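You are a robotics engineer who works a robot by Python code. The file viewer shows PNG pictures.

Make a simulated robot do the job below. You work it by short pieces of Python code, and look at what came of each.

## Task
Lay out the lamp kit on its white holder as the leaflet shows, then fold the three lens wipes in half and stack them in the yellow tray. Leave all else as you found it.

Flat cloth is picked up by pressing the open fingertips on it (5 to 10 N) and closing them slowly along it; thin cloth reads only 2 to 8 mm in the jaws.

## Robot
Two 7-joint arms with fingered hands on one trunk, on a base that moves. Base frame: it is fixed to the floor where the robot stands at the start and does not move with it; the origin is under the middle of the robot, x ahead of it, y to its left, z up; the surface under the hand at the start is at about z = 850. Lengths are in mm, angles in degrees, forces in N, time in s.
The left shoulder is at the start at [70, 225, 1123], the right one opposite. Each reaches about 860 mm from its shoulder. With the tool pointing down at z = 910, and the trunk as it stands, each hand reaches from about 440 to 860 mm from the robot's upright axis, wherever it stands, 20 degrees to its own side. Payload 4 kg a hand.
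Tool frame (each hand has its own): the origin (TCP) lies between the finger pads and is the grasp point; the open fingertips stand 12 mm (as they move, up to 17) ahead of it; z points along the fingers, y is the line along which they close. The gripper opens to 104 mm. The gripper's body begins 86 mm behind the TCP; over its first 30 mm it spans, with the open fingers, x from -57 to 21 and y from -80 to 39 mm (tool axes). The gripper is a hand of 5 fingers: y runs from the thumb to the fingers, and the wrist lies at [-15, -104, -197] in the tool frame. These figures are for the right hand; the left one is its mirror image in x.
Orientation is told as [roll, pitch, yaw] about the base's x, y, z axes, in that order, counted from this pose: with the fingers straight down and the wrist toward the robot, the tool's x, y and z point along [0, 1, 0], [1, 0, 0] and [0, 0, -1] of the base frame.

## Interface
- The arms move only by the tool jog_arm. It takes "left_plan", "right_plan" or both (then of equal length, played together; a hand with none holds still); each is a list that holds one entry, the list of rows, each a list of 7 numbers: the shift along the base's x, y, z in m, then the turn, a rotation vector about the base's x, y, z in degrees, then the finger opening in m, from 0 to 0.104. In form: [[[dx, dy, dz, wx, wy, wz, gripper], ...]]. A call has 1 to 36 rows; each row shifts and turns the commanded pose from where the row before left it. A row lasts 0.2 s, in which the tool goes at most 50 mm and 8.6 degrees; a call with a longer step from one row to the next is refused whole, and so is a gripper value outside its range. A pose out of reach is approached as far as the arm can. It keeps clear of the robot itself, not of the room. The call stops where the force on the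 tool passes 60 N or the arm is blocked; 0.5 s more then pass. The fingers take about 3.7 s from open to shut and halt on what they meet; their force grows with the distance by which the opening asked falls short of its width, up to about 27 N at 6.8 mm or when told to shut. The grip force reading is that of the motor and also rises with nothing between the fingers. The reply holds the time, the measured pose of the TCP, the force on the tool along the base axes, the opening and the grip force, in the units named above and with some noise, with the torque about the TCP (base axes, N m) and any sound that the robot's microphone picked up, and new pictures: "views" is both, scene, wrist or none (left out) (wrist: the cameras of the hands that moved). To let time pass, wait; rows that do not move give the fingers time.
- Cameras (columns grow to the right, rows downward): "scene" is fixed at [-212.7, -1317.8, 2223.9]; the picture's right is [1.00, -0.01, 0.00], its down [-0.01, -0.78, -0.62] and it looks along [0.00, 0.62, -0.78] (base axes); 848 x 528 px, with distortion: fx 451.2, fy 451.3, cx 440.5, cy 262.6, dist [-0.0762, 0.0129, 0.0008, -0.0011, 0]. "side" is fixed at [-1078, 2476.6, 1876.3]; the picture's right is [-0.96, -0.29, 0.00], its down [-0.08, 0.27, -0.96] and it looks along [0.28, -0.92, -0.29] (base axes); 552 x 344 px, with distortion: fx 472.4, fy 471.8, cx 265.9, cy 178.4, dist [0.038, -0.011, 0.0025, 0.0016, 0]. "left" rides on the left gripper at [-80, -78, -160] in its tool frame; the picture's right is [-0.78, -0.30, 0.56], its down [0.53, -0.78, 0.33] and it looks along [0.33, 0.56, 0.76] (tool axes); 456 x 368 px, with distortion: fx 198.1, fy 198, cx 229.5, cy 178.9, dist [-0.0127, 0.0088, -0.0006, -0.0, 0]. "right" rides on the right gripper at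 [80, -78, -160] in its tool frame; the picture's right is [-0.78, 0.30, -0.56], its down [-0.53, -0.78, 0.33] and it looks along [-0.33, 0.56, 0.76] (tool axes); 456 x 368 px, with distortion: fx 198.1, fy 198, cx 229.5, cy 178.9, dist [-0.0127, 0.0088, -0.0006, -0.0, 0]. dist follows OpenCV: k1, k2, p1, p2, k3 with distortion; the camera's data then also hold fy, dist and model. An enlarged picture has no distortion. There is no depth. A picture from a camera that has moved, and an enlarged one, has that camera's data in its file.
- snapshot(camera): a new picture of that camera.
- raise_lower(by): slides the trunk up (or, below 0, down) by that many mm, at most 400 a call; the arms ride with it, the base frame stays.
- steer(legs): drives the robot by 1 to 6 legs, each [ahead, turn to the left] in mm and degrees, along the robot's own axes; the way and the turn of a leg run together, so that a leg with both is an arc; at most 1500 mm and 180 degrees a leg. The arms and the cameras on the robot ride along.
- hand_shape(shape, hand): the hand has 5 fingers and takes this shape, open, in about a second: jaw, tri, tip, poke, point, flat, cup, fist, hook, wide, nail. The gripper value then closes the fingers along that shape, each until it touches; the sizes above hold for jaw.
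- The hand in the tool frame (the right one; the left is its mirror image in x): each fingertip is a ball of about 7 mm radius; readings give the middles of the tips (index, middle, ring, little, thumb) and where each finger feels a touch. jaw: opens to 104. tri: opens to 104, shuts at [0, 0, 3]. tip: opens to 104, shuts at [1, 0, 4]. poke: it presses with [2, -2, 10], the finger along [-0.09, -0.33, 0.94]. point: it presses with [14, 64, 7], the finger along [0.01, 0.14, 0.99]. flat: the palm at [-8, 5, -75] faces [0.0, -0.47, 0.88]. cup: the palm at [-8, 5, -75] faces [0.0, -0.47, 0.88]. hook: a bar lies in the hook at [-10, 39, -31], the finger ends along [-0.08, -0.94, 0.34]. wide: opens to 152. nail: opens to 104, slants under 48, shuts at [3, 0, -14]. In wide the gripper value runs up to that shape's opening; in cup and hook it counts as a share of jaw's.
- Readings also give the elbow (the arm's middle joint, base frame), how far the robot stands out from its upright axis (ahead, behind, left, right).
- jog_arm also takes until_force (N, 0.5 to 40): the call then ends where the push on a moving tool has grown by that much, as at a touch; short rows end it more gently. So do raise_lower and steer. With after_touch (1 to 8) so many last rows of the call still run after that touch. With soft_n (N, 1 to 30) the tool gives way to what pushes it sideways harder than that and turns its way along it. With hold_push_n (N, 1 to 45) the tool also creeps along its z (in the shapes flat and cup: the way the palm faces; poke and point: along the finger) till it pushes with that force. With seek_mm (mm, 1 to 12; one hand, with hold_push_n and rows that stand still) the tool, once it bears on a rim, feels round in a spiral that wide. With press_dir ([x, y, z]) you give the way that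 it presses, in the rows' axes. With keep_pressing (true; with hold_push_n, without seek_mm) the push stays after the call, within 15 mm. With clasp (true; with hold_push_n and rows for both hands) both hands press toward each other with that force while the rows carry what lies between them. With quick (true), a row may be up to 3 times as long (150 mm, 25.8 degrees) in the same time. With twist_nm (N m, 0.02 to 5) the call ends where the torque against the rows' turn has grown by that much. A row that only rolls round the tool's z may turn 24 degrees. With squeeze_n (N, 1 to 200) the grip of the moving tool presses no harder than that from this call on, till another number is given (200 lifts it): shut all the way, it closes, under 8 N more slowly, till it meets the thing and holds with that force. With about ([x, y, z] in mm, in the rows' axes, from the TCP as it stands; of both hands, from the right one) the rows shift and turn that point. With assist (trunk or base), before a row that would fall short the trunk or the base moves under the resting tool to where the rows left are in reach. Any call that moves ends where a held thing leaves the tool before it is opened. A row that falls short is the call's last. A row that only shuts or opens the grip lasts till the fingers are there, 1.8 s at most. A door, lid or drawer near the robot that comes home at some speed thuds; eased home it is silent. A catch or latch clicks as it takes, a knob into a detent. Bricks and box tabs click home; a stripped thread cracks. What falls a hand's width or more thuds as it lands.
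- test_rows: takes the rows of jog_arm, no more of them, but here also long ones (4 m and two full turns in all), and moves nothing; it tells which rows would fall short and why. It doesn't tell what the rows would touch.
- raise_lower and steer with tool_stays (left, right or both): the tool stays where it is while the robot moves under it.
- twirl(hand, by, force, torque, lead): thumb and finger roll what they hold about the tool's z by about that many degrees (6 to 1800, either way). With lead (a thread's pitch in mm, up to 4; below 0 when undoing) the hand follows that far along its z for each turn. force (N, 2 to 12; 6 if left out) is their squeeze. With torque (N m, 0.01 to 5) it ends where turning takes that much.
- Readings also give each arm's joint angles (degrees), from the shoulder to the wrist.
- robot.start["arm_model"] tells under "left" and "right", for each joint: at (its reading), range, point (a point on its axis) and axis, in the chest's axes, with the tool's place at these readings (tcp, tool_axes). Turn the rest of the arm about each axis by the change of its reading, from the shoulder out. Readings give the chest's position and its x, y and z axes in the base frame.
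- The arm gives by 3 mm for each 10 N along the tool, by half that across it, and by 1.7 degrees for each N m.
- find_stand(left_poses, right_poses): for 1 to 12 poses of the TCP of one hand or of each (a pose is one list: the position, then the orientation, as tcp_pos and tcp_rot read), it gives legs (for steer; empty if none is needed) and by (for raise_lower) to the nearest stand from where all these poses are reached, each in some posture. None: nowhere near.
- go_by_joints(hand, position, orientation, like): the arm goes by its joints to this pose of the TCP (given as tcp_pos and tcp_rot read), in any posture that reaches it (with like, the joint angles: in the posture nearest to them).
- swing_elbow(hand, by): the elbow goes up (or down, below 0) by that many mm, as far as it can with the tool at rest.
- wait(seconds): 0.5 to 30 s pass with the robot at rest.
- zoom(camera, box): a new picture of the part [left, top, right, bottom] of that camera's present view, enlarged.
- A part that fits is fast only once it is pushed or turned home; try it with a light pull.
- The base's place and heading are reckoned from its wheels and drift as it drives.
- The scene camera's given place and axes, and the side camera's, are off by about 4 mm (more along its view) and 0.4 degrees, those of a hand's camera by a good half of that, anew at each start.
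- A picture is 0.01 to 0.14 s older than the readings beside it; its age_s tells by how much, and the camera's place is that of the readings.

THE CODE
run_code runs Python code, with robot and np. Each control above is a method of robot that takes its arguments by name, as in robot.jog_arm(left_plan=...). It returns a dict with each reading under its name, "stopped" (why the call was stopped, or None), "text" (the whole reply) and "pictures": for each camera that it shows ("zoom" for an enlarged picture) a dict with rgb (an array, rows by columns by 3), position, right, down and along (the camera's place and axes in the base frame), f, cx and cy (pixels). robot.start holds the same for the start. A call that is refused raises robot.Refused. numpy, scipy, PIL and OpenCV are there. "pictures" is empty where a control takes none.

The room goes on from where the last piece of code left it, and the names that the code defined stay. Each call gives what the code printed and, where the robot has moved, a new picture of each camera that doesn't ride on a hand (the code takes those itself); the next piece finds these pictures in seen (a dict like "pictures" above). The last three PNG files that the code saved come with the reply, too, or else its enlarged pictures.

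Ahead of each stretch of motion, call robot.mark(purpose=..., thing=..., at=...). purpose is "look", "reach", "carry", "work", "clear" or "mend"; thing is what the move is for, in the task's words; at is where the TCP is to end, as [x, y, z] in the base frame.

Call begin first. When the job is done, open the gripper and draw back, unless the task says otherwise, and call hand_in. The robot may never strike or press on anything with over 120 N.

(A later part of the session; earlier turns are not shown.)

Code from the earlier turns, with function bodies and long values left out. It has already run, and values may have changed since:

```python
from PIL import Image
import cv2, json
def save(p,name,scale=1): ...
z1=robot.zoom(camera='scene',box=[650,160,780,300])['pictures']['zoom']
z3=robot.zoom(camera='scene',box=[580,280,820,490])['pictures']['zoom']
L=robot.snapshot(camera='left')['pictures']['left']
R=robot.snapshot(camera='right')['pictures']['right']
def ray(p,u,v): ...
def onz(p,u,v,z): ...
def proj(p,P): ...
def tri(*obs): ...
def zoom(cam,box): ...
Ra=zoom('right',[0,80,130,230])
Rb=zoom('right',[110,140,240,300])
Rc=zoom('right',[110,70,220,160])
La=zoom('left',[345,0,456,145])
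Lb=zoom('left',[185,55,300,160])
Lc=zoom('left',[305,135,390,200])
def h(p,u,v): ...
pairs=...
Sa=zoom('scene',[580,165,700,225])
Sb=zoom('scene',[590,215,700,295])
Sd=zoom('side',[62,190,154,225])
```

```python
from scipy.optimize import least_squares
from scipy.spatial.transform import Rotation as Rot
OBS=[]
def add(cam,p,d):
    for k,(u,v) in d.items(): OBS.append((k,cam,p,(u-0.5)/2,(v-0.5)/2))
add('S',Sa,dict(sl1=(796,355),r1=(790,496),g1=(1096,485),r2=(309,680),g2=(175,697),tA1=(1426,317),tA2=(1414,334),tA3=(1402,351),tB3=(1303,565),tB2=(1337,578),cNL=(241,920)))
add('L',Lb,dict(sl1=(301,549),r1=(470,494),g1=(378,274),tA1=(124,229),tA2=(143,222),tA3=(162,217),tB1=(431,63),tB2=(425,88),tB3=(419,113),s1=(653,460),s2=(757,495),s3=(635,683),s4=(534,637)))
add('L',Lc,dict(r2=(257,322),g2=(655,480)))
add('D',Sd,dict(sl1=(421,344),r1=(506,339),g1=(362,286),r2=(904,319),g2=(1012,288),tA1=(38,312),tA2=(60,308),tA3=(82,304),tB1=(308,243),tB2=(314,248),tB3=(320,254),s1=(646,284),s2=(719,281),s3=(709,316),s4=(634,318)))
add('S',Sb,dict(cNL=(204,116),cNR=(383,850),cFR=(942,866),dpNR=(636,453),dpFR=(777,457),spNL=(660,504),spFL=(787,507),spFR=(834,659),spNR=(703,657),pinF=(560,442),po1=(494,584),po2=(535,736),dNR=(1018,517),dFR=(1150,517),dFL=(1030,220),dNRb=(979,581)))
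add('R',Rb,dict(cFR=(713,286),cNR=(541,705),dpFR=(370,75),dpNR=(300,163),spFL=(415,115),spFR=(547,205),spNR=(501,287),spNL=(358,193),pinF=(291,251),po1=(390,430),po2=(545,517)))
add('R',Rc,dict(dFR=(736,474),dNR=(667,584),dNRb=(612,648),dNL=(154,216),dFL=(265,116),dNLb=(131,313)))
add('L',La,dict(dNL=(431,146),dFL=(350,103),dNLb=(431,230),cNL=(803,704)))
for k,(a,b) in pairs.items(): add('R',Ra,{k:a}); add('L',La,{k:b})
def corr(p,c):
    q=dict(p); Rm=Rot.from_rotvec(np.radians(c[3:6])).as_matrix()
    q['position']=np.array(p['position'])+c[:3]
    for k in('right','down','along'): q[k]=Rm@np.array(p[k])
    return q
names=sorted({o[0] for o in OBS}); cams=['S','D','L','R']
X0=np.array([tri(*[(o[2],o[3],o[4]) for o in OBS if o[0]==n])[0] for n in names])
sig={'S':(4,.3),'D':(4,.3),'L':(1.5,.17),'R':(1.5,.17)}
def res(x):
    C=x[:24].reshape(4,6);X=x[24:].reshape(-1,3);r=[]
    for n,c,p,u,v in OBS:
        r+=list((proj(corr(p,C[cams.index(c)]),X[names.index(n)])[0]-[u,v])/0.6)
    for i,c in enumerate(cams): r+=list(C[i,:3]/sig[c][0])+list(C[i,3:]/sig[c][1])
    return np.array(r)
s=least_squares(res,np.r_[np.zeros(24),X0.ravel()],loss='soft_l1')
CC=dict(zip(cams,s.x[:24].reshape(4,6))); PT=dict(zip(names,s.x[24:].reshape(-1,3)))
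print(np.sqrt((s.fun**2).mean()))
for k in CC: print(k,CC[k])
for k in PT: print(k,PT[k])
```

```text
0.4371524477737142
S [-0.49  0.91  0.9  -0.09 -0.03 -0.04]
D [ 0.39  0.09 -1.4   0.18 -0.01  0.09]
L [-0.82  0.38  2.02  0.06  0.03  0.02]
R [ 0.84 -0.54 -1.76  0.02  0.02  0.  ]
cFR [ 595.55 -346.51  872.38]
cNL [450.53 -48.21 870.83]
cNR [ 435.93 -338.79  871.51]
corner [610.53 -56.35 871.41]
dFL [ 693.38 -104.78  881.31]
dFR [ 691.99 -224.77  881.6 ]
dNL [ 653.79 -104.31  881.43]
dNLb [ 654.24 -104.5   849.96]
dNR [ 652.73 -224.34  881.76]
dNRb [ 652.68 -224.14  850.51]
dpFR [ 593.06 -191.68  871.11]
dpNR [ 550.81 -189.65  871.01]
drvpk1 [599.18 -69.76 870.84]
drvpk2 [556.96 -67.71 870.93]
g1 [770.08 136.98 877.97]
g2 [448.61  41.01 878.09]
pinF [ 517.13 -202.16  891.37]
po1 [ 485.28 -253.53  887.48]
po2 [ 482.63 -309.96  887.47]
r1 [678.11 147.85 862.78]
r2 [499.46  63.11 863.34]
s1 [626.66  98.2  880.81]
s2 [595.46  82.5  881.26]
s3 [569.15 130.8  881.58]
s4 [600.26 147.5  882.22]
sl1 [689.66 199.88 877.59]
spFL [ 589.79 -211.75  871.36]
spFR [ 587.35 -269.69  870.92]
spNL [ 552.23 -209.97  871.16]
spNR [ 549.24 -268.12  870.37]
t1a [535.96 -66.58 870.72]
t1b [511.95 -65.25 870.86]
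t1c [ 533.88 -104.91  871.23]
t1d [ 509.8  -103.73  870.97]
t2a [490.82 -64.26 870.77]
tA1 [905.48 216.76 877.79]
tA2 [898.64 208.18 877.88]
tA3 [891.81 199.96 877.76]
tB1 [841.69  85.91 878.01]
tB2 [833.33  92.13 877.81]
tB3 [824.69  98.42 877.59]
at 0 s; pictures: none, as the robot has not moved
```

```python
S0=corr(robot.snapshot(camera='scene')['pictures']['scene'],CC['S'])
D0=corr(robot.snapshot(camera='side')['pictures']['side'],CC['D'])
def ortho(pics,z,xr,yr,sc=4,grid=10):
    # image: up = +x, right = -y
    xs=np.arange(xr[1],xr[0],-1/sc); ys=np.arange(yr[1],yr[0],-1/sc)
    Xg,Yg=np.meshgrid(xs,ys,indexing='ij'); P=np.stack([Xg,Yg,np.full_like(Xg,z)],-1).reshape(-1,3)
    out=np.zeros(Xg.shape+(3,),np.uint8); done=np.zeros(Xg.shape,bool)
    for p in pics:
        uv=proj(p,P).reshape(Xg.shape+(2,)).astype(np.float32)
        H_,W_=p['rgb'].shape[:2]
        ok=(uv[...,0]>1)&(uv[...,0]<W_-2)&(uv[...,1]>1)&(uv[...,1]<H_-2)&~done
        im=cv2.remap(np.ascontiguousarray(p['rgb']),uv[...,0],uv[...,1],cv2.INTER_CUBIC)
        out[ok]=im[ok]; done|=ok
    if grid:
        for x in range(int(np.ceil(xr[0]/grid))*grid,int(xr[1]),grid):
            r=int(round((xr[1]-x)*sc)); cv2.line(out,(0,r),(8,r),(255,255,0),1)
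            if x%(grid*2)==0: cv2.putText(out,str(x),(10,r+4),0,0.4,(255,255,0),1)
        for y in range(int(np.ceil(yr[0]/grid))*grid,int(yr[1]),grid):
            c=int(round((yr[1]-y)*sc)); cv2.line(out,(c,0),(c,8),(255,255,0),1)
            if y%(grid*2)==0: cv2.putText(out,str(y),(c-14,20),0,0.4,(255,255,0),1)
    return out
def tiles(cam,base,pts,c=None,size=76):
    uv=proj(base,pts); lo=uv.min(0)-3; hi=uv.max(0)+3
    H_,W_=base['rgb'].shape[:2]; lo=np.maximum(lo,0); hi=np.minimum(hi,[W_,H_])
    sx=size; sy=size*H_/W_; out=[]
    nx=max(1,int(np.ceil((hi[0]-lo[0])/(sx*0.9)))); ny=max(1,int(np.ceil((hi[1]-lo[1])/(sy*0.9))))
    for i in range(nx):
        for j in range(ny):
            cx=lo[0]+(i+.5)*(hi[0]-lo[0])/nx; cy=lo[1]+(j+.5)*(hi[1]-lo[1])/ny
            cx=np.clip(cx,sx/2,W_-sx/2); cy=np.clip(cy,sy/2,H_-sy/2)
            z=zoom(cam,[int(cx-sx/2),int(cy-sy/2),int(cx+sx/2),int(cy+sy/2)])
            out.append(corr(z,c) if c is not None else z)
    return out
RT=tiles('right',R,[PT[k] for k in('cFR','cNL','cNR','corner')],CC['R'])
Image.fromarray(ortho(RT,871,(420,630),(-360,-35),4)).save('a.png')
print(len(RT))
Sz=corr(zoom('scene',[520,0,740,300]),CC['S']); save(Sz,'b.png',2)
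Dz=corr(zoom('side',[0,40,260,344]),CC['D']); save(Dz,'c.png',2)
```

```text
16
at 0 s; pictures: a.png, b.png, c.png
```

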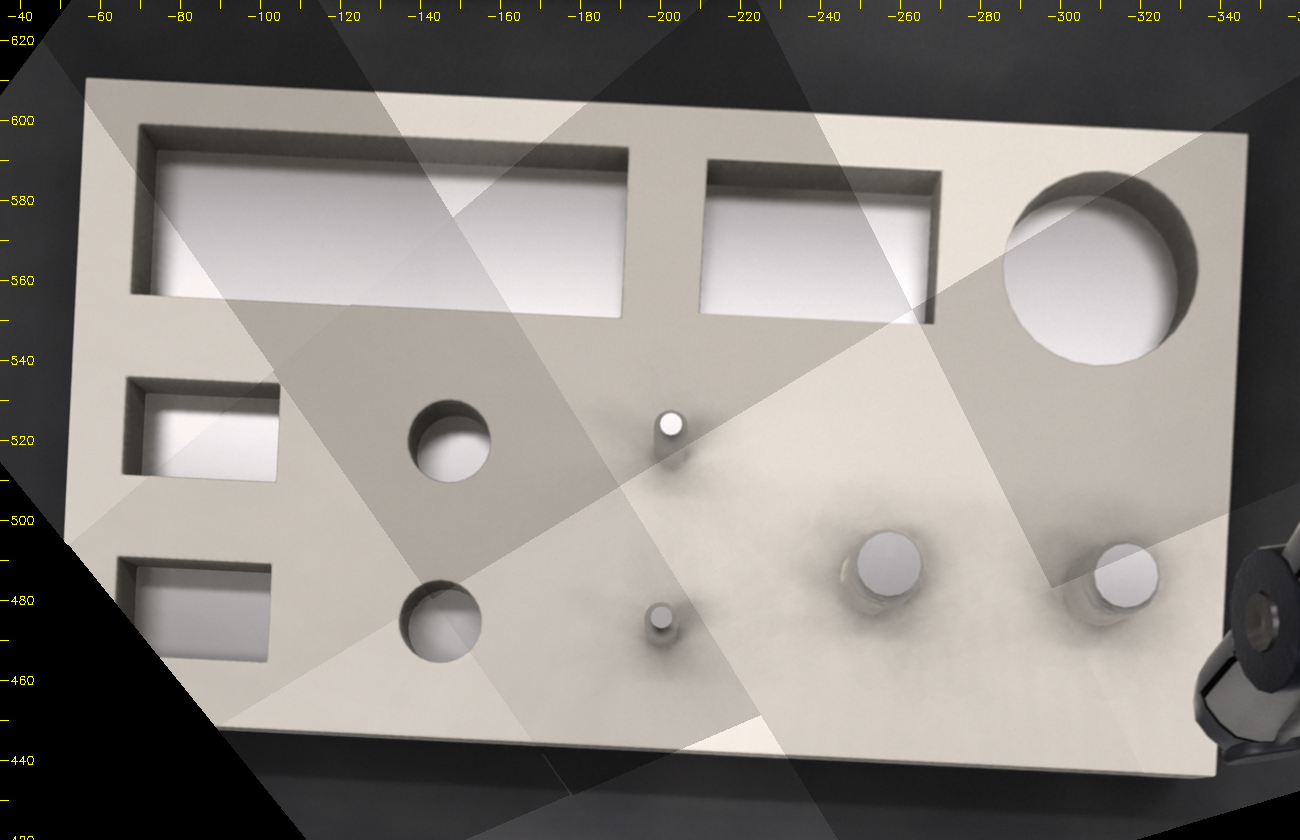

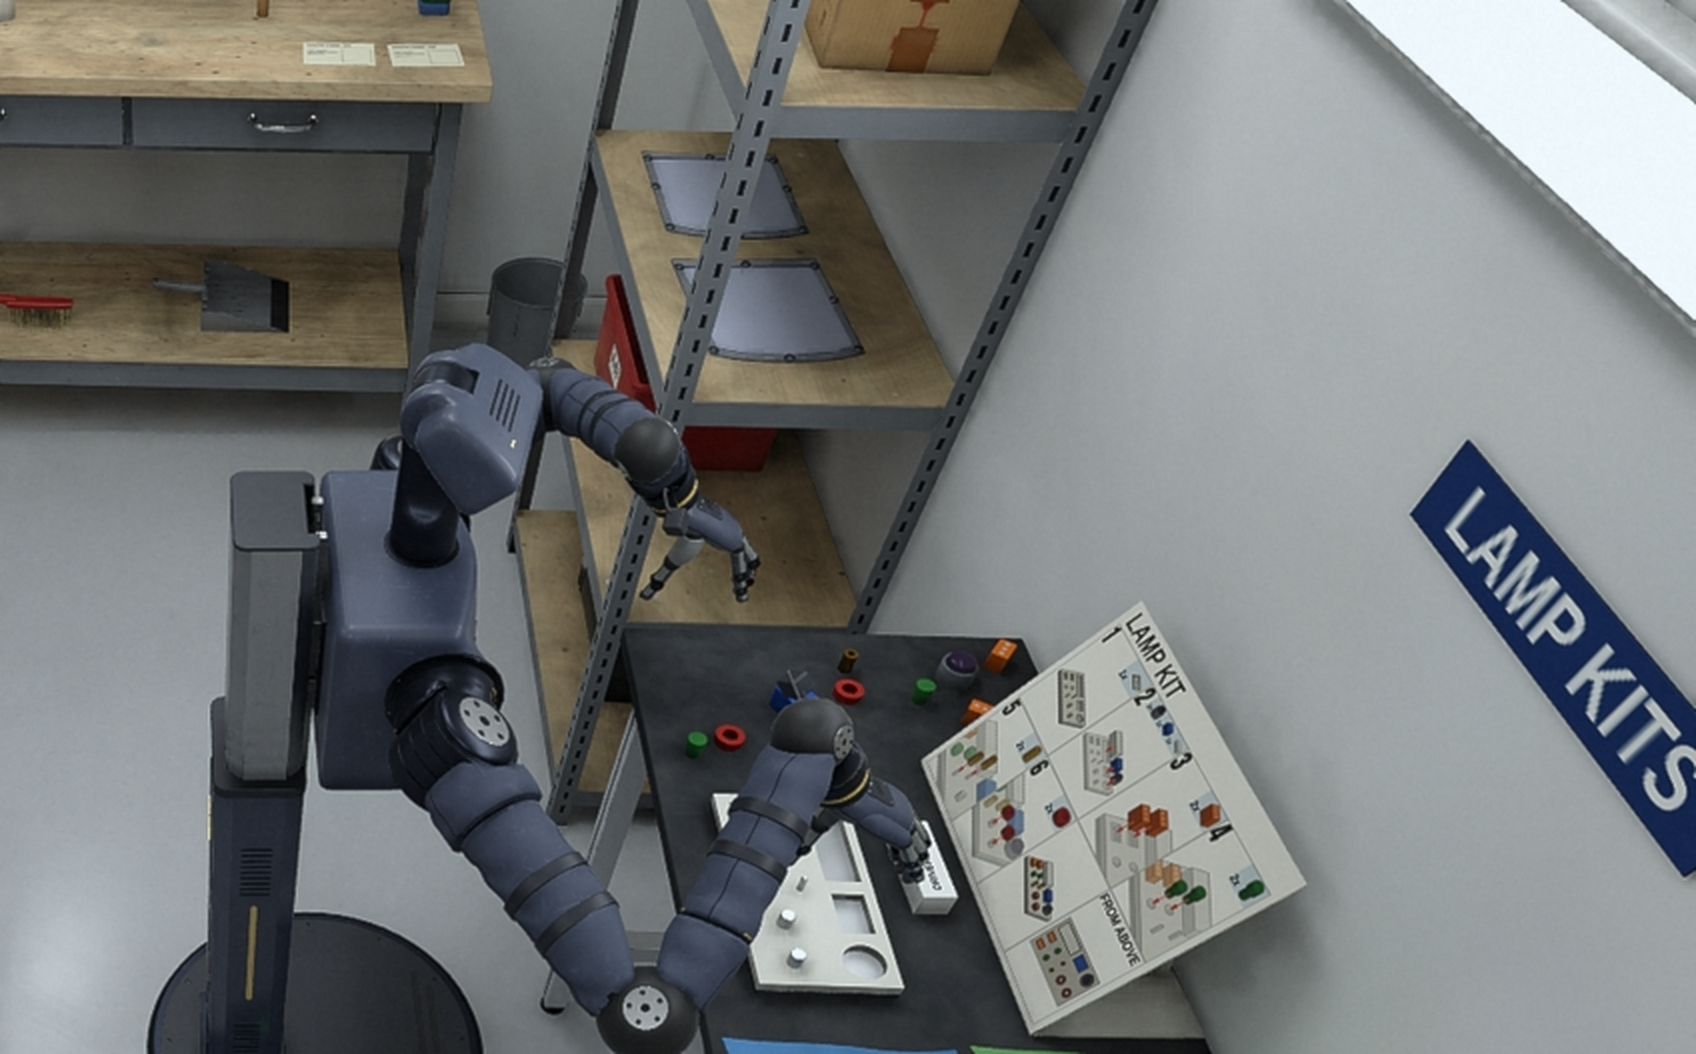

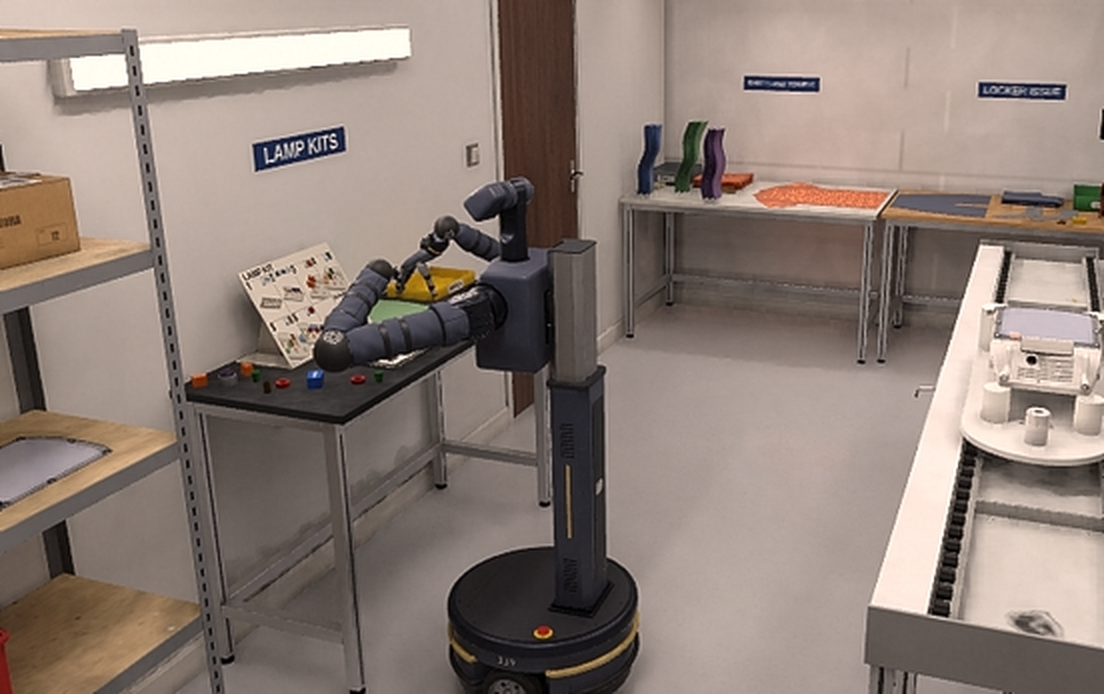

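```python
print('shelf foot',onz(*h(Sz,556,820),0))
print('shelf corner',tri(h(Sz,672,403),h(Dz,180,435)))
print('table leg',onz(*h(Sz,550,1008),0))
print('table NL',onz(*h(Sz,625,628),850),'FL',onz(*h(corr(Sa,CC['S']),1487,293),850))
z1c=corr(z1,CC['S']); z3c=corr(z3,CC['S'])
print('leaf BL',onz(z1c,196,208,853),'BR',onz(z1c,315,503,853))
print('leaf TL',tri(h(Sz,1141,601),h(Dz,237,274)),'TR',tri(h(Sz,1306,884),h(Dz,326,243)))
print('table NR',onz(z3c,234,461,850),'FR',onz(z3c,699,480,850))
for n,cs in dict(blue=[(162,38),(325,46),(370,194),(189,182)],green=[(335,43),(500,53),(564,201),(381,190)],pink=[(199,213),(384,224),(442,413),(236,399)]).items():
    print(n,[onz(z3c,*c,851)[:2].round() for c in cs])
print('sleeve2',onz(z3c,359,201,877.7))
print('sensor',onz(*h(corr(Sa,CC['S']),1236,397),874))
print(robot.find_stand(left_poses=[[898,208,868,0,0,0],[835,170,865,0,0,0],[479,-83,880,0,0,0],[563,-310,875,0,0,0],[448,41,870,0,0,0]])['text'])
ST=tiles('scene',S0,[[400,-400,850],[950,-400,850],[400,-1060,850],[950,-1060,850]],CC['S'],141)
Image.fromarray(ortho(ST,851,(380,970),(-1080,-340),1.8,grid=25)).save('a.png')
```

```text
shelf foot [544.39 698.2    0.  ]
shelf corner (array([540.25, 695.22, 943.45]), [5.6, 5.6])
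table leg [459.35 238.64   0.  ]
table NL [408.7  286.49 850.  ] FL [953.9  260.68 850.  ]
leaf BL [739.05  24.15 853.  ] BR [ 729.35 -395.99  853.  ]
leaf TL (array([ 888.05,   20.58, 1114.62]), [0.9, 0.9]) TR (array([ 878.23, -399.49, 1112.64]), [0.6, 0.6])
table NR [  334.   -1013.45   850.  ] FR [  886.27 -1039.29   850.  ]
blue [array([ 388., -399.]), array([ 640., -416.]), array([ 622., -666.]), array([ 370., -646.])]
green [array([ 658., -410.]), array([ 909., -431.]), array([ 892., -679.]), array([ 640., -660.])]
pink [array([ 372., -693.]), array([ 626., -711.]), array([ 607., -961.]), array([ 356., -942.])]
sleeve2 [ 586.87 -689.22  877.7 ]
sensor [832.11 182.33 874.  ]
legs: [[0.0, -26.6], [335.4, 0.0], [0.0, 26.6]]
by: 200.0
at 0 s; pictures: scene, side, a.png
```

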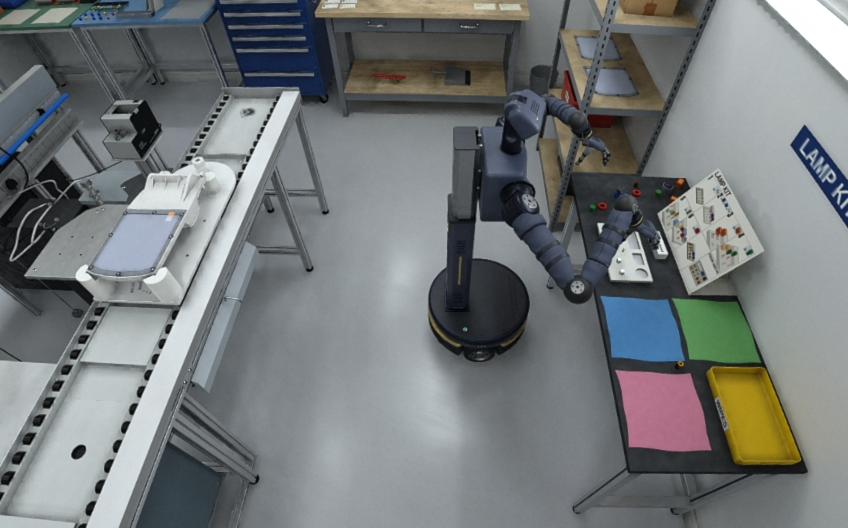

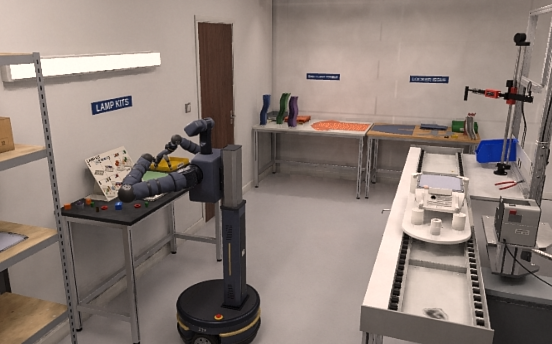

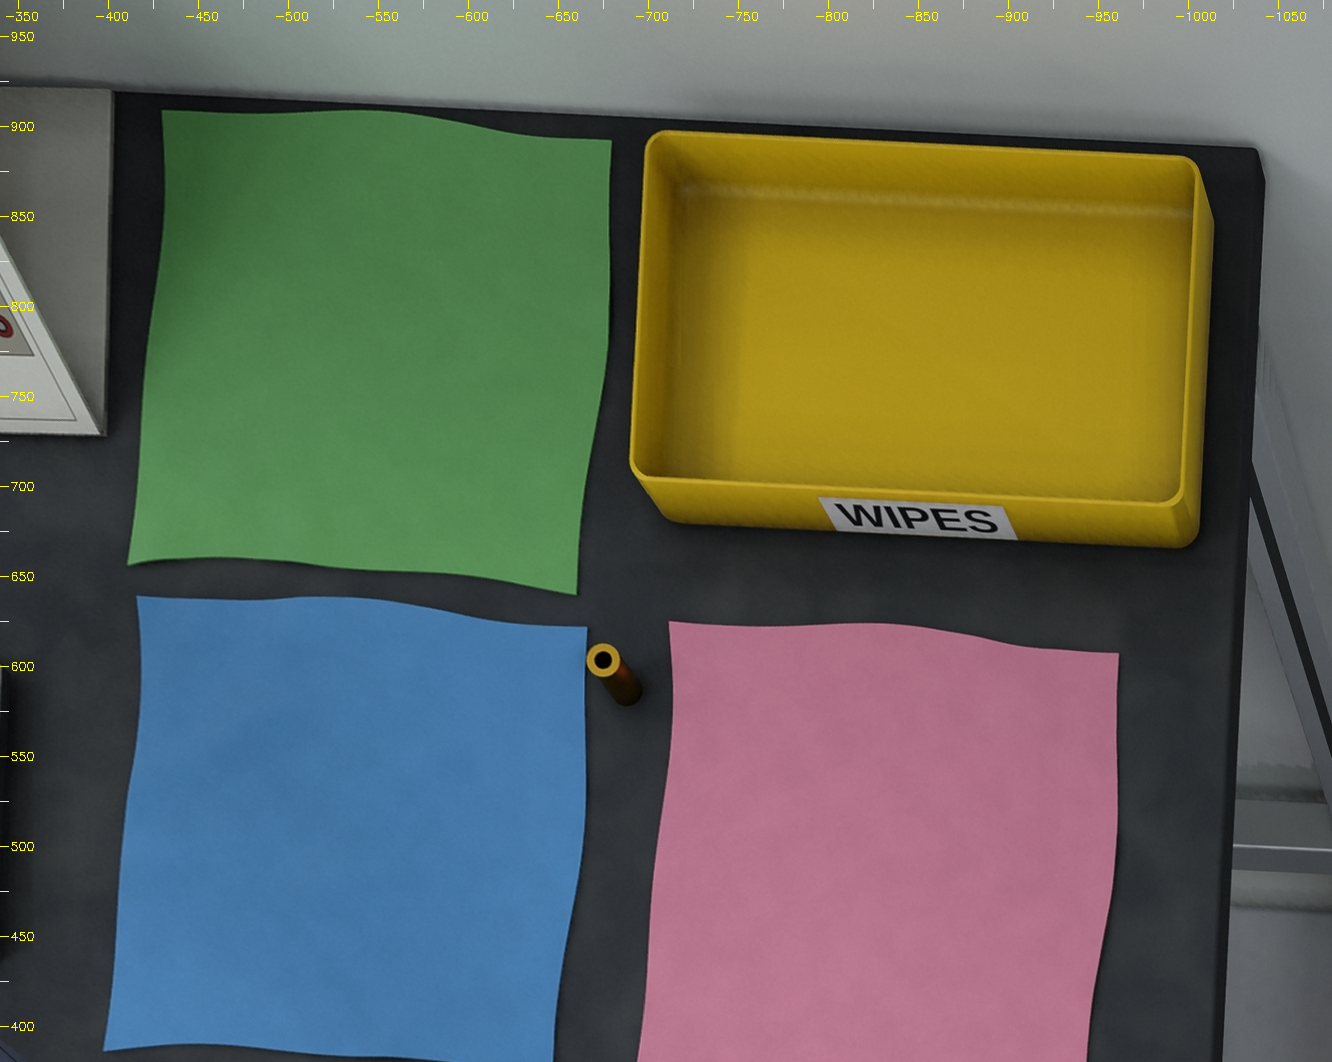

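```python
R0=np.array([[0,1,0],[1,0,0],[0,0,-1.]]).T
def Rm(rpy): return Rot.from_euler('xyz',rpy,degrees=True).as_matrix()
ST_=dict(robot.start)
def upd(r):
    for k,v in r.items():
        if k not in('pictures','text'): ST_[k]=v
    return r
def pose(hd): return np.array(ST_[hd+'_tcp_pos'],float),np.array(ST_[hd+'_tcp_rot'],float)
def longrows(hd,poses,g=0.05):
    p,r=pose(hd); Rc=Rm(r); rows=[]
    for q in poses:
        q=np.array(q,float); rr=q[3:6] if len(q)==6 else [0,0,q[3]]
        Rn=Rm(rr); w=Rot.from_matrix(Rn@Rc.T).as_rotvec(degrees=True)
        rows.append([*((q[:3]-p)/1000),*w,g]); p=q[:3];Rc=Rn
    return [[[float(x) for x in r] for r in rows]]
def test(hd,poses,d=(0,0,0)):
    ps=[[q[0]-d[0],q[1]-d[1],q[2]-d[2],*q[3:]] for q in poses]
    return robot.test_rows(**{hd+'_plan':longrows(hd,ps)})['text']
d=(150,0,0)
print(test('left',[[832,182,940,-20],[832,182,875,-20],[832,182,950,-20],[563,-310,950,-45],[563,-310,885,-45],[563,-310,950,-45],[598,115,950,28],[598,115,878,28],[598,115,950,28],[570,-240,950,-3],[570,-240,888,-3],[570,-240,950,-3]],d))
print(test('left',[[898,208,940,-39],[898,208,875,-39],[898,208,950,-39],[478,-83,950,-3],[478,-83,885,-3],[478,-83,950,-3],[833,92,950,-36],[833,92,875,-36],[833,92,950,-36],[523,-85,950,-93],[523,-85,885,-93]],d))
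print(test('left',[[770,137,940,-39],[770,137,875,-39],[770,137,950,-39],[520,-147,950,-90],[520,-147,885,-90],[520,-147,950,-90],[448,41,950,-80],[448,41,875,-80],[448,41,950,-80],[475,-145,950,-90],[475,-145,885,-90],[690,200,940,-40],[690,200,875,-40],[517,-202,950,-85],[517,-202,895,-85]],d))
print(test('left',[[678,148,940,-39],[678,148,865,-39],[678,148,950,-39],[482,-310,950,-45],[482,-310,885,-45],[482,-310,950,-45],[499,63,950,-60],[499,63,865,-60],[485,-253,950,-45],[485,-253,885,-45]],d))
print(test('right',[[673,-164,940,0],[673,-164,878,0],[673,-164,920,0],[575,-130,920,-3],[575,-130,888,-3],[575,-130,960,-3],[587,-689,950,-20],[587,-689,875,-20],[587,-689,950,-20],[472,-200,950,70],[472,-200,895,70]],d))
```

```text
left hand would fall short: row 5, 6 (row 5: the arm would meet the robot's body; short by 46.0 mm and 0.0 degrees; no clear posture reaches the last pose from here; it does with the base -100.0 mm ahead and 0.0 to the left; it does with the tool turned by [1.0, 15.0, 0.0] degrees about the base axes; with assist the robot looks for a place from which the rows are in reach)
left fingertips at the last pose, as now bent (base frame): [[478.0, -249.0, 947.0], [479.0, -232.0, 946.0], [481.0, -215.0, 950.0], [479.0, -200.0, 969.0], [361.0, -237.0, 948.0]]
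every row is in reach
left fingertips at the last pose, as now bent (base frame): [[364.0, -143.0, 882.0], [381.0, -144.0, 881.0], [398.0, -146.0, 885.0], [413.0, -144.0, 904.0], [376.0, -26.0, 883.0]]
every row is in reach
left fingertips at the last pose, as now bent (base frame): [[366.0, -260.0, 892.0], [383.0, -260.0, 891.0], [400.0, -259.0, 895.0], [415.0, -255.0, 914.0], [362.0, -143.0, 893.0]]
left hand would fall short: row 4, 5, 6 (row 4: the arm would meet the robot's body; short by 17.0 mm and 0.0 degrees; another posture of the arm reaches the last pose; with assist the robot looks for a place from which the rows are in reach)
left fingertips at the last pose, as now bent (base frame): [[372.0, -298.0, 882.0], [384.0, -287.0, 881.0], [397.0, -276.0, 885.0], [406.0, -263.0, 904.0], [293.0, -211.0, 883.0]]
every row is in reach
right fingertips at the last pose, as now bent (base frame): [[336.0, -143.0, 892.0], [352.0, -148.0, 891.0], [368.0, -154.0, 895.0], [382.0, -161.0, 914.0], [302.0, -255.0, 893.0]]
at 0 s; pictures: scene, side
```

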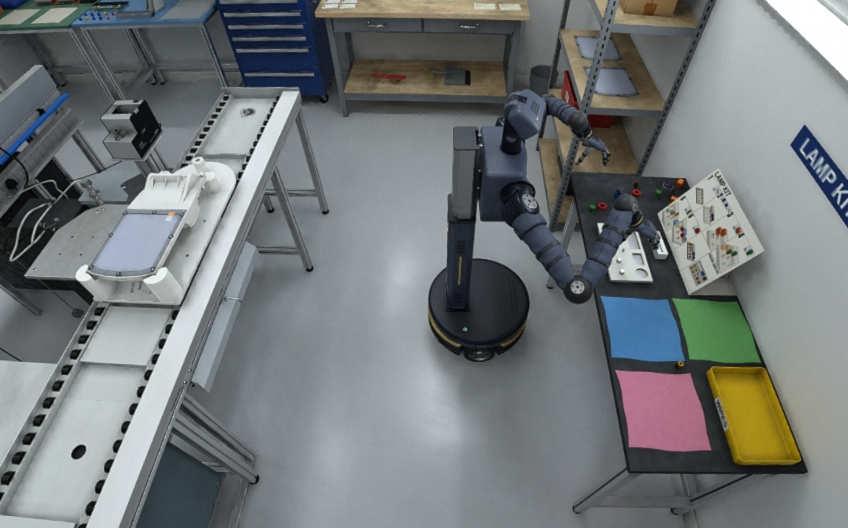

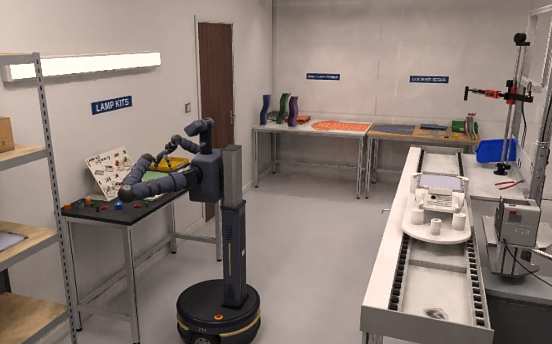

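```python
def test2(lp,rp,d=(0,0,0)):
    f=lambda poses:[[q[0]-d[0],q[1]-d[1],q[2]-d[2],*q[3:]] for q in poses]
    n=max(len(lp),len(rp)); lp=lp+[lp[-1]]*(n-len(lp)); rp=rp+[rp[-1]]*(n-len(rp))
    t=robot.test_rows(left_plan=longrows('left',f(lp)),right_plan=longrows('right',f(rp)))['text']
    return '\n'.join(l for l in t.split('\n') if 'fingertips' not in l)
park=[[587,-600,980,-10]]
for d in [(150,0,0),(130,0,0)]:
  print(d)
  print(test2([[832,182,940,-20],[832,182,875,-20],[832,182,950,-20],[563,-310,950,-45],[563,-310,885,-45],[563,-310,950,-45],[598,115,950,28],[598,115,878,28],[598,115,950,28],[570,-240,950,-3],[570,-240,888,-3],[570,-240,950,-3]],park,d))
  print(test2([[678,148,940,-39],[678,148,865,-39],[678,148,950,-39],[482,-310,950,-45],[482,-310,885,-45],[482,-310,950,-45],[499,63,950,-60],[499,63,865,-60],[485,-253,950,-45],[485,-253,885,-45]],park,d))
  print(test2([[898,208,940,-39],[898,208,875,-39],[898,208,950,-39],[478,-83,950,-3],[478,-83,885,-3]],park,d))
LT=tiles('left',L,[[810,150,850],[860,215,890],[810,215,850],[860,150,890]],CC['L'])
save(LT[0],'a.png',2); print(len(LT))
Sd2=corr(zoom('side',[64,195,110,222]),CC['D']); save(Sd2,'b.png',2)
```

```text
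(150, 0, 0)
left hand would fall short: row 5, 6 (row 5: the arm would meet the robot's body; short by 46.0 mm and 0.0 degrees; no clear posture reaches the last pose from here; it does with the base -100.0 mm ahead and 0.0 to the left; it does with the tool turned by [1.0, 15.0, 0.0] degrees about the base axes; with assist the robot looks for a place from which the rows are in reach)
left hand would fall short: row 4, 5, 6 (row 4: the arm would meet the robot's body; short by 17.0 mm and 0.0 degrees; another posture of the arm reaches the last pose; with assist the robot looks for a place from which the rows are in reach)
every row is in reach
(130, 0, 0)
left hand would fall short: row 5, 6 (row 5: the arm would meet the robot's body; short by 42.0 mm and 0.0 degrees; another posture of the arm reaches the last pose; with assist the robot looks for a place from which the rows are in reach)
left hand would fall short: row 4, 5, 6 (row 4: the arm would meet the robot's body; short by 12.0 mm and 0.0 degrees; another posture of the arm reaches the last pose; with assist the robot looks for a place from which the rows are in reach)
every row is in reach
1
at 0 s; pictures: scene, side, a.png, b.png
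```

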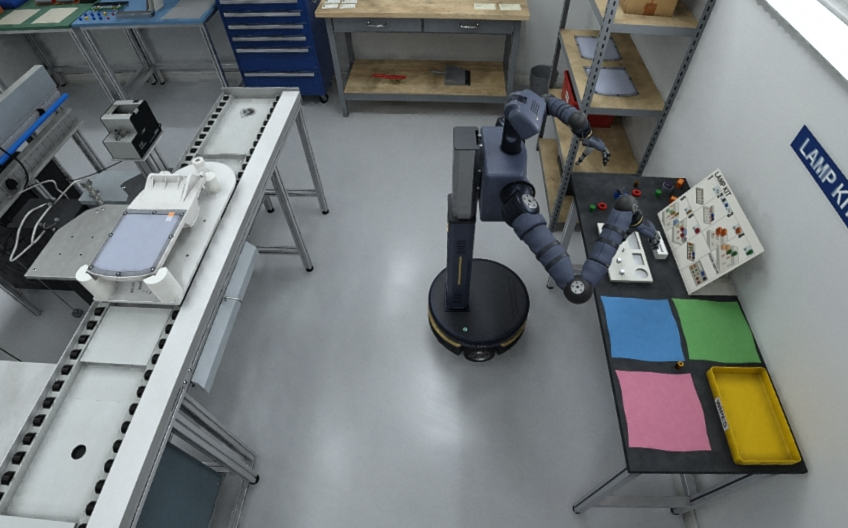

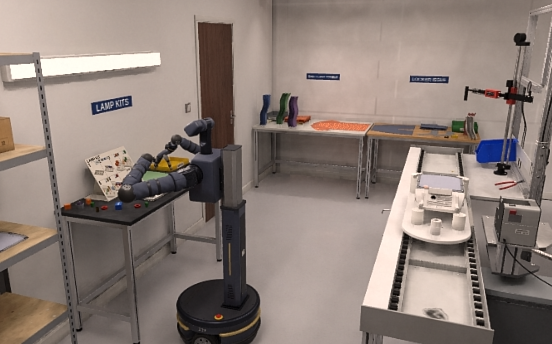

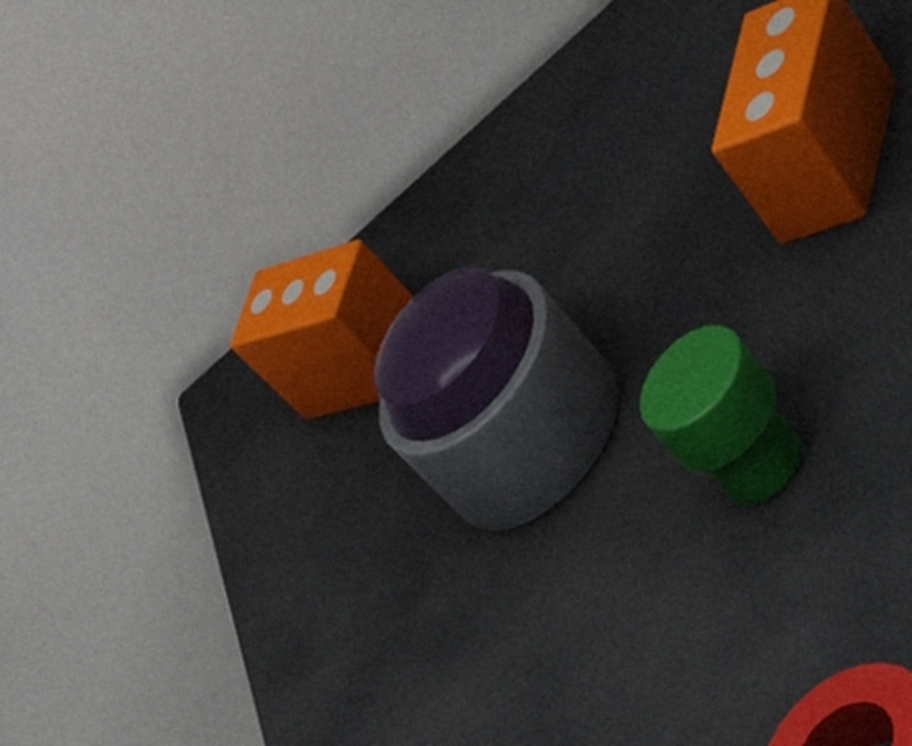

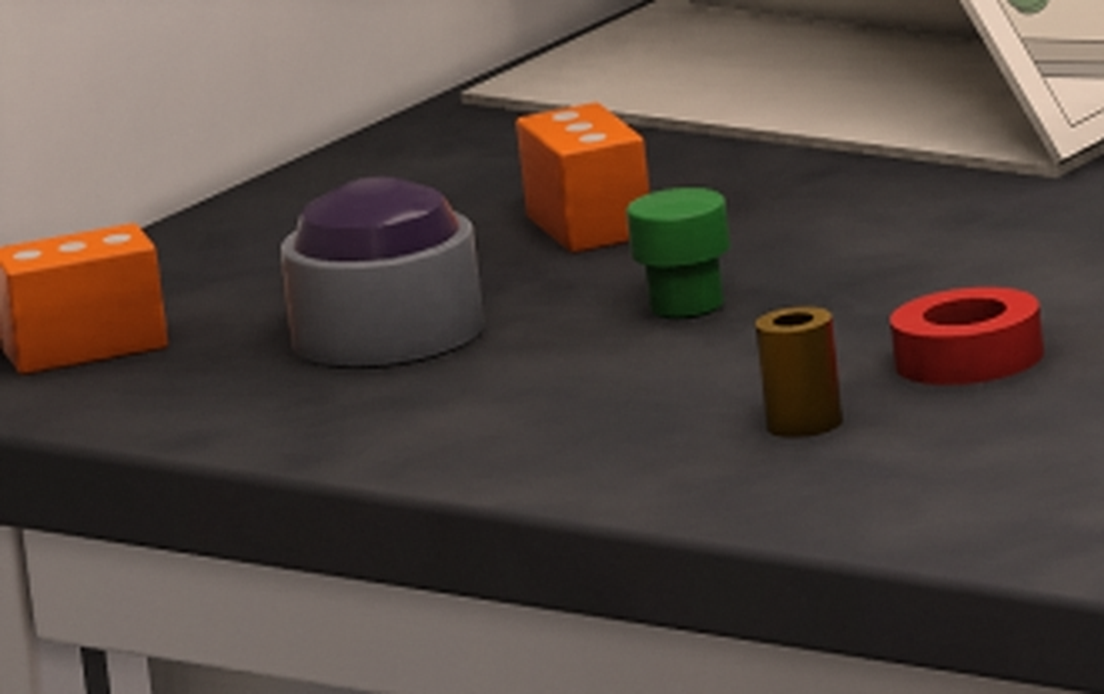

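```python
def test3(lp,rp,st):
    dx,dy,th,dz=st; Rz=Rm([0,0,-th])
    def f(poses):
        o=[]
        for q in poses:
            p=Rz@np.array([q[0]-dx,q[1]-dy,q[2]-dz]); o.append([*p,q[3]-th] if len(q)==4 else [*p,q[3],q[4],q[5]-th])
        return o
    n=max(len(lp),len(rp)); lp=lp+[lp[-1]]*(n-len(lp)); rp=rp+[rp[-1]]*(n-len(rp))
    t=robot.test_rows(left_plan=longrows('left',f(lp)),right_plan=longrows('right',f(rp)))['text']
    return ' | '.join(l[:130] for l in t.split('\n') if 'fingertips' not in l)
def pp(a,b,za,zb): return [[a[0],a[1],945,a[2]],[a[0],a[1],za,a[2]],[a[0],a[1],935,a[2]],[b[0],b[1],935,b[2]],[b[0],b[1],zb,b[2]]]
jobs={'sensor+surge':pp((832,182,-20),(563,-310,-45),875,885)+pp((598,115,28),(570,-240,-3),878,888),
'terms':pp((898,208,-39),(478,-83,-3),875,885)+pp((833,92,-36),(523,-85,-93),875,885),
'greens':pp((770,137,-39),(520,-147,-90),875,885)+pp((448,41,-70),(475,-145,-90),875,885),
'sleeve':pp((690,200,-40),(517,-202,-80),875,895),
'rings':pp((678,148,-30),(482,-310,-40),865,885)+pp((499,63,-50),(485,-253,-35),865,885)}
for st in [(90,-16,-20,0),(110,-15,-15,0),(70,-15,-25,0)]:
    print(st)
    for k,v in jobs.items(): print('  ',k,test3(v,[[500,-620,990,-20]],st))
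    print('   R',test3([[650,250,990,-20]],pp((673,-164,0),(575,-130,-3),878,888)+pp((587,-689,-20),(472,-200,70),875,895),st))
```

```text
(90, -16, -20, 0)
   sensor+surge every row is in reach
   terms every row is in reach
   greens left hand would fall short: row 6, 7, 8, 9 (row 6: joint 4 at its end (1 is at the shoulder); short by 58.0 mm and 6.0 degrees; an
   sleeve every row is in reach
   rings left hand would fall short: row 6, 7, 8, 9 (row 6: joint 4 at its end (1 is at the shoulder); short by 103.0 mm and 2.0 degrees; a
   R every row is in reach
(110, -15, -15, 0)
   sensor+surge every row is in reach
   terms every row is in reach
   greens left hand would fall short: row 6, 7, 8, 9 (row 6: joint 4 at its end (1 is at the shoulder); short by 56.0 mm and 5.0 degrees; an
   sleeve every row is in reach
   rings left hand would fall short: row 6, 7, 8, 9 (row 6: joint 4 at its end (1 is at the shoulder); short by 94.0 mm and 2.0 degrees; an
   R every row is in reach
(70, -15, -25, 0)
   sensor+surge every row is in reach
   terms every row is in reach
   greens left hand would fall short: row 6, 7, 8, 9 (row 6: joint 4 at its end (1 is at the shoulder); short by 57.0 mm and 5.0 degrees; an
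   sleeve every row is in reach
   rings left hand would fall short: row 6, 7, 8, 9 (row 6: joint 4 at its end (1 is at the shoulder); short by 107.0 mm and 2.0 degrees; a
   R every row is in reach
at 0 s; pictures: scene, side
```

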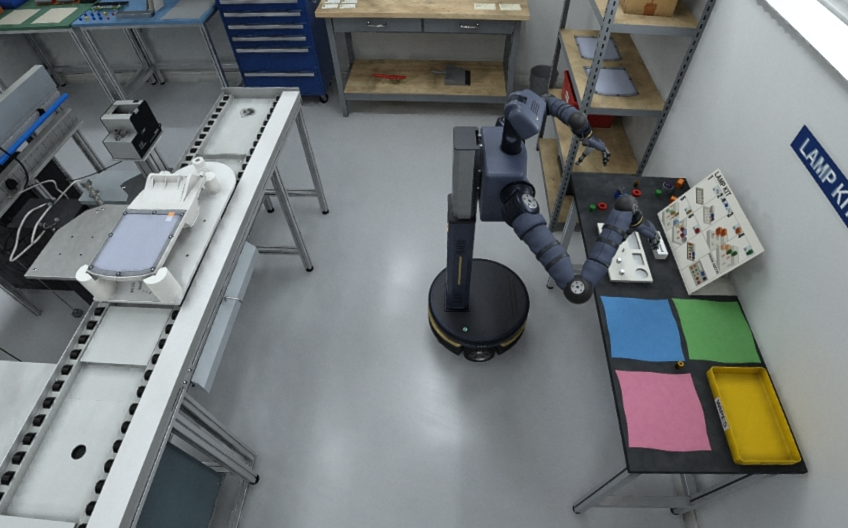

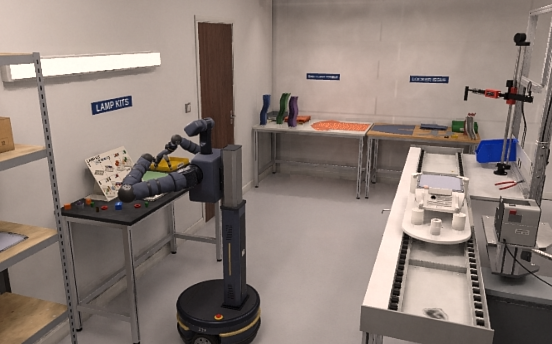

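```python
for st in [(90,-16,-20,0),(100,-15,-17,0)]:
    print(st)
    lpark=[[750,250,990,-20]]
    print(test3(lpark,pp((673,-164,0),(575,-130,-3),878,888)+pp((448,41,70),(475,-145,80),875,885),st))
    print(test3(lpark,pp((448,41,50),(475,-145,80),875,885),st))
    print(test3(lpark,pp((587,-689,-20),(472,-200,70),875,895)+pp((499,63,50),(482,-310,0),865,885),st))
    print(test3(pp((678,148,-30),(485,-253,-20),865,885),[[500,-620,990,-20]],st))
    print(test3(pp((904,212,-39),(478,-83,-3),872,885),[[500,-620,990,-20]],st))
```

```text
(90, -16, -20, 0)
every row is in reach
every row is in reach
every row is in reach
every row is in reach
every row is in reach
(100, -15, -17, 0)
every row is in reach
every row is in reach
every row is in reach
every row is in reach
every row is in reach
at 0 s; pictures: scene, side
```

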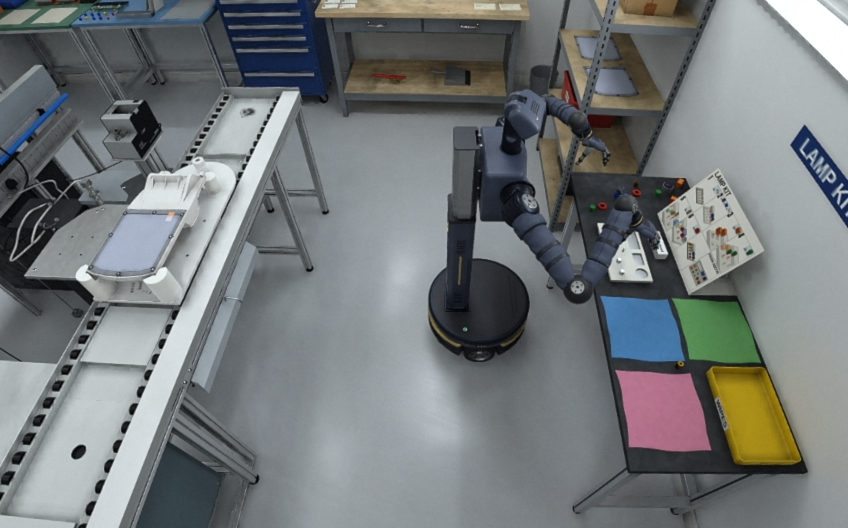

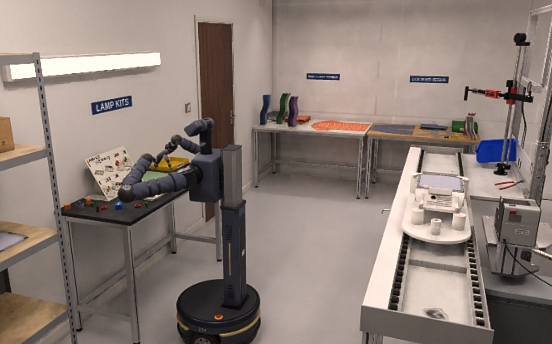

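```python
from scipy.spatial.transform import Slerp
GR={'left':0.104,'right':0.104}
def full(q): 
    q=list(q); return np.array(q if len(q)==6 else q[:3]+[0,0,q[3]],float)
def dense(start,wps,rad=40):
    P=[np.array(start,float)]+[full(w) for w in wps]
    out=[P[0]]
    for i in range(1,len(P)):
        if i<len(P)-1:
            a,b,c=P[i-1],P[i],P[i+1]
            la=np.linalg.norm((b-a)[:3]);lc=np.linalg.norm((c-b)[:3])
            fa=min(rad/max(la,1e-6),0.5 if i>1 else 0.6);fc=min(rad/max(lc,1e-6),0.5 if i<len(P)-2 else 0.6)
            s=b+(a-b)*fa;e=b+(c-b)*fc
            out+=list(np.linspace(out[-1],s,20)[1:])
            for t in np.linspace(0,1,20)[1:]: out.append((1-t)**2*s+2*t*(1-t)*b+t*t*e)
        else: out+=list(np.linspace(out[-1],P[i],20)[1:])
    return np.array(out)
def cost(D,v,w):
    d=np.diff(D,axis=0); return np.r_[0,np.cumsum(np.maximum(np.linalg.norm(d[:,:3],axis=1)/v,np.linalg.norm(d[:,3:],axis=1)/w)+1e-9)]
def ease(n):
    s=np.ones(n)
    for i,f in enumerate([.35,.7]):
        if i<n: s[i]=min(s[i],f); s[n-1-i]=min(s[n-1-i],f)
    return np.cumsum(s)/s.sum(),s.sum()
def rows_from(start,Q,gs):
    rows=[];p=start[:3];Rc=Rm(start[3:])
    for q,g in zip(Q,gs):
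        Rn=Rm(q[3:]);w=Rot.from_matrix(Rn@Rc.T).as_rotvec(degrees=True)
        rows.append([float(x) for x in(*((q[:3]-p)/1000),*w,g)]);p=q[:3];Rc=Rn
    return rows
def plan(L=None,R=None,gl=None,gr=None,v=42,w=7.5,rad=40,nmin=1,gfrom=0.0):
    Ds={}
    for hd,wp in(('left',L),('right',R)):
        if wp is not None:
            st=np.r_[pose(hd)]; D=dense(st,wp,rad); Ds[hd]=(st,D,cost(D,v,w))
    c=max(x[2][-1] for x in Ds.values()); n=nmin
    while ease(n)[1]<c: n+=1
    out={}
    for hd,(st,D,cs) in Ds.items():
        t=ease(n)[0]*cs[-1]; Q=np.stack([np.interp(t,cs,D[:,k]) for k in range(6)],1)
        g=gl if hd=='left' else gr
        g=GR[hd] if g is None else g/1000
        gs=[g if (i+1)/n>gfrom else GR[hd] for i in range(n)]
        out[hd+'_plan']=[rows_from(st,Q,gs)]
    return out
def show(r,hds=('left','right'),tips=False):
    print('t',r['clock'],'stopped:',r['stopped'])
    for hd in hds:
        print(' ',hd,r[hd+'_tcp_pos'],r[hd+'_tcp_rot'],'F',r[hd+'_wrist_force'],'gap',r[hd+'_finger_gap'],'gf',r[hd+'_finger_force'])
        if tips: print('   ',r[hd+'_fingertips'])
    ex={k:v for k,v in r.items() if k not in robot.start}
    if ex: print('  extra',ex)
def jog(pl,tips=False,**kw):
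    r=upd(robot.jog_arm(**pl,**kw))
    for k in pl: GR[k[:-5]]=pl[k][0][-1][6]
    show(r,[k[:-5] for k in pl],tips); return r
def go(L=None,R=None,gl=None,gr=None,v=42,w=7.5,rad=40,nmin=1,gfrom=0.0,tips=False,**kw):
    pl=plan(L,R,gl,gr,v,w,rad,nmin,gfrom)
    t=robot.test_rows(**pl)['text']
    if 'fall short' in t: print(t); raise RuntimeError('short')
    return jog(pl,tips,**kw)
# camera-frame corrections for the hand cameras
def axes(p): return np.array([p['right'],p['down'],p['along']],float).T
CT={'left':np.r_[axes(L).T@CC['L'][:3],axes(L).T@CC['L'][3:]],'right':np.r_[axes(R).T@CC['R'][:3],axes(R).T@CC['R'][3:]]}
def corrT(p,c):
    A=axes(p); return corr(p,np.r_[A@c[:3],A@c[3:]])
robot.mark(purpose='reach',thing='driver of the lamp kit',at=[673,-164,880])
r=go(R=[[660,-172,965,-0.5],[673,-164.5,925,-0.5]],gr=62,tips=True)
print(r['text'])
Rp=robot.snapshot(camera='right')['pictures']['right']; save(Rp,'a.png',2)
```

```text
t 2.1 stopped: None
  right [673.5, -164.0, 924.4] [0.0, 0.0, -0.4] F [-2.2, -0.5, 0.8] gap 63.2 gf 0.0
    [[6.0, 37.7, 3.9], [-10.9, 37.2, 4.0], [-27.1, 38.7, 0.3], [-43.1, 41.1, -12.5], [-1.3, -37.5, 2.8]]
  extra {"right joints allow a turn about the tool's z of": [100.0, -100.0]}
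clock: 2.1
left_tcp_pos: [438.5, 173.1, 1004.1]
left_tcp_rot: [0.0, 0.0, 0.0]
left_wrist_force: [0.3, -0.1, 0.1]
left_torque: [0.01, 0.01, 0.05]
left_finger_gap: 103.7
left_finger_force: 0.0
left_shape: jaw
left_fingertips: [[-6.1, 58.0, 3.0], [10.7, 58.5, 4.3], [28.1, 59.6, 0.4], [42.3, 57.2, -19.7], [-0.3, -58.7, 2.3]]
left_joint angles: [79.0, 52.0, -59.4, 136.0, 63.5, -102.4, 73.2]
left_elbow: [285.0, 475.0, 1092.0]
right_tcp_pos: [673.5, -164.0, 924.4]
right_tcp_rot: [0.0, 0.0, -0.4]
right_wrist_force: [-2.2, -0.5, 0.8]
right_torque: [-0.05, -0.32, -0.15]
right_finger_gap: 63.2
right_finger_force: 0.0
right_shape: jaw
right_fingertips: [[6.0, 37.7, 3.9], [-10.9, 37.2, 4.0], [-27.1, 38.7, 0.3], [-43.1, 41.1, -12.5], [-1.3, -37.5, 2.8]]
right_joint angles: [66.1, 28.3, -52.0, 84.5, 39.7, -84.3, 40.8]
right_elbow: [347.0, -368.0, 1014.0]
right joints allow a turn about the tool's z of: [100.0, -100.0]
trunk travel left (down, up): [-618.0, 322.0]
robot x, y, heading: [1.8, 1.2, -0.5]
stands out: [740.0, 270.0, 550.0, 450.0]
chest position: [0.3, 0.2, 1123.2]
chest axes: [[1.0, 0.0, -0.0003], [0.0, 1.0, -0.0002], [0.0003, 0.0002, 1.0]]
at 2 s; pictures: scene, side, a.png
```

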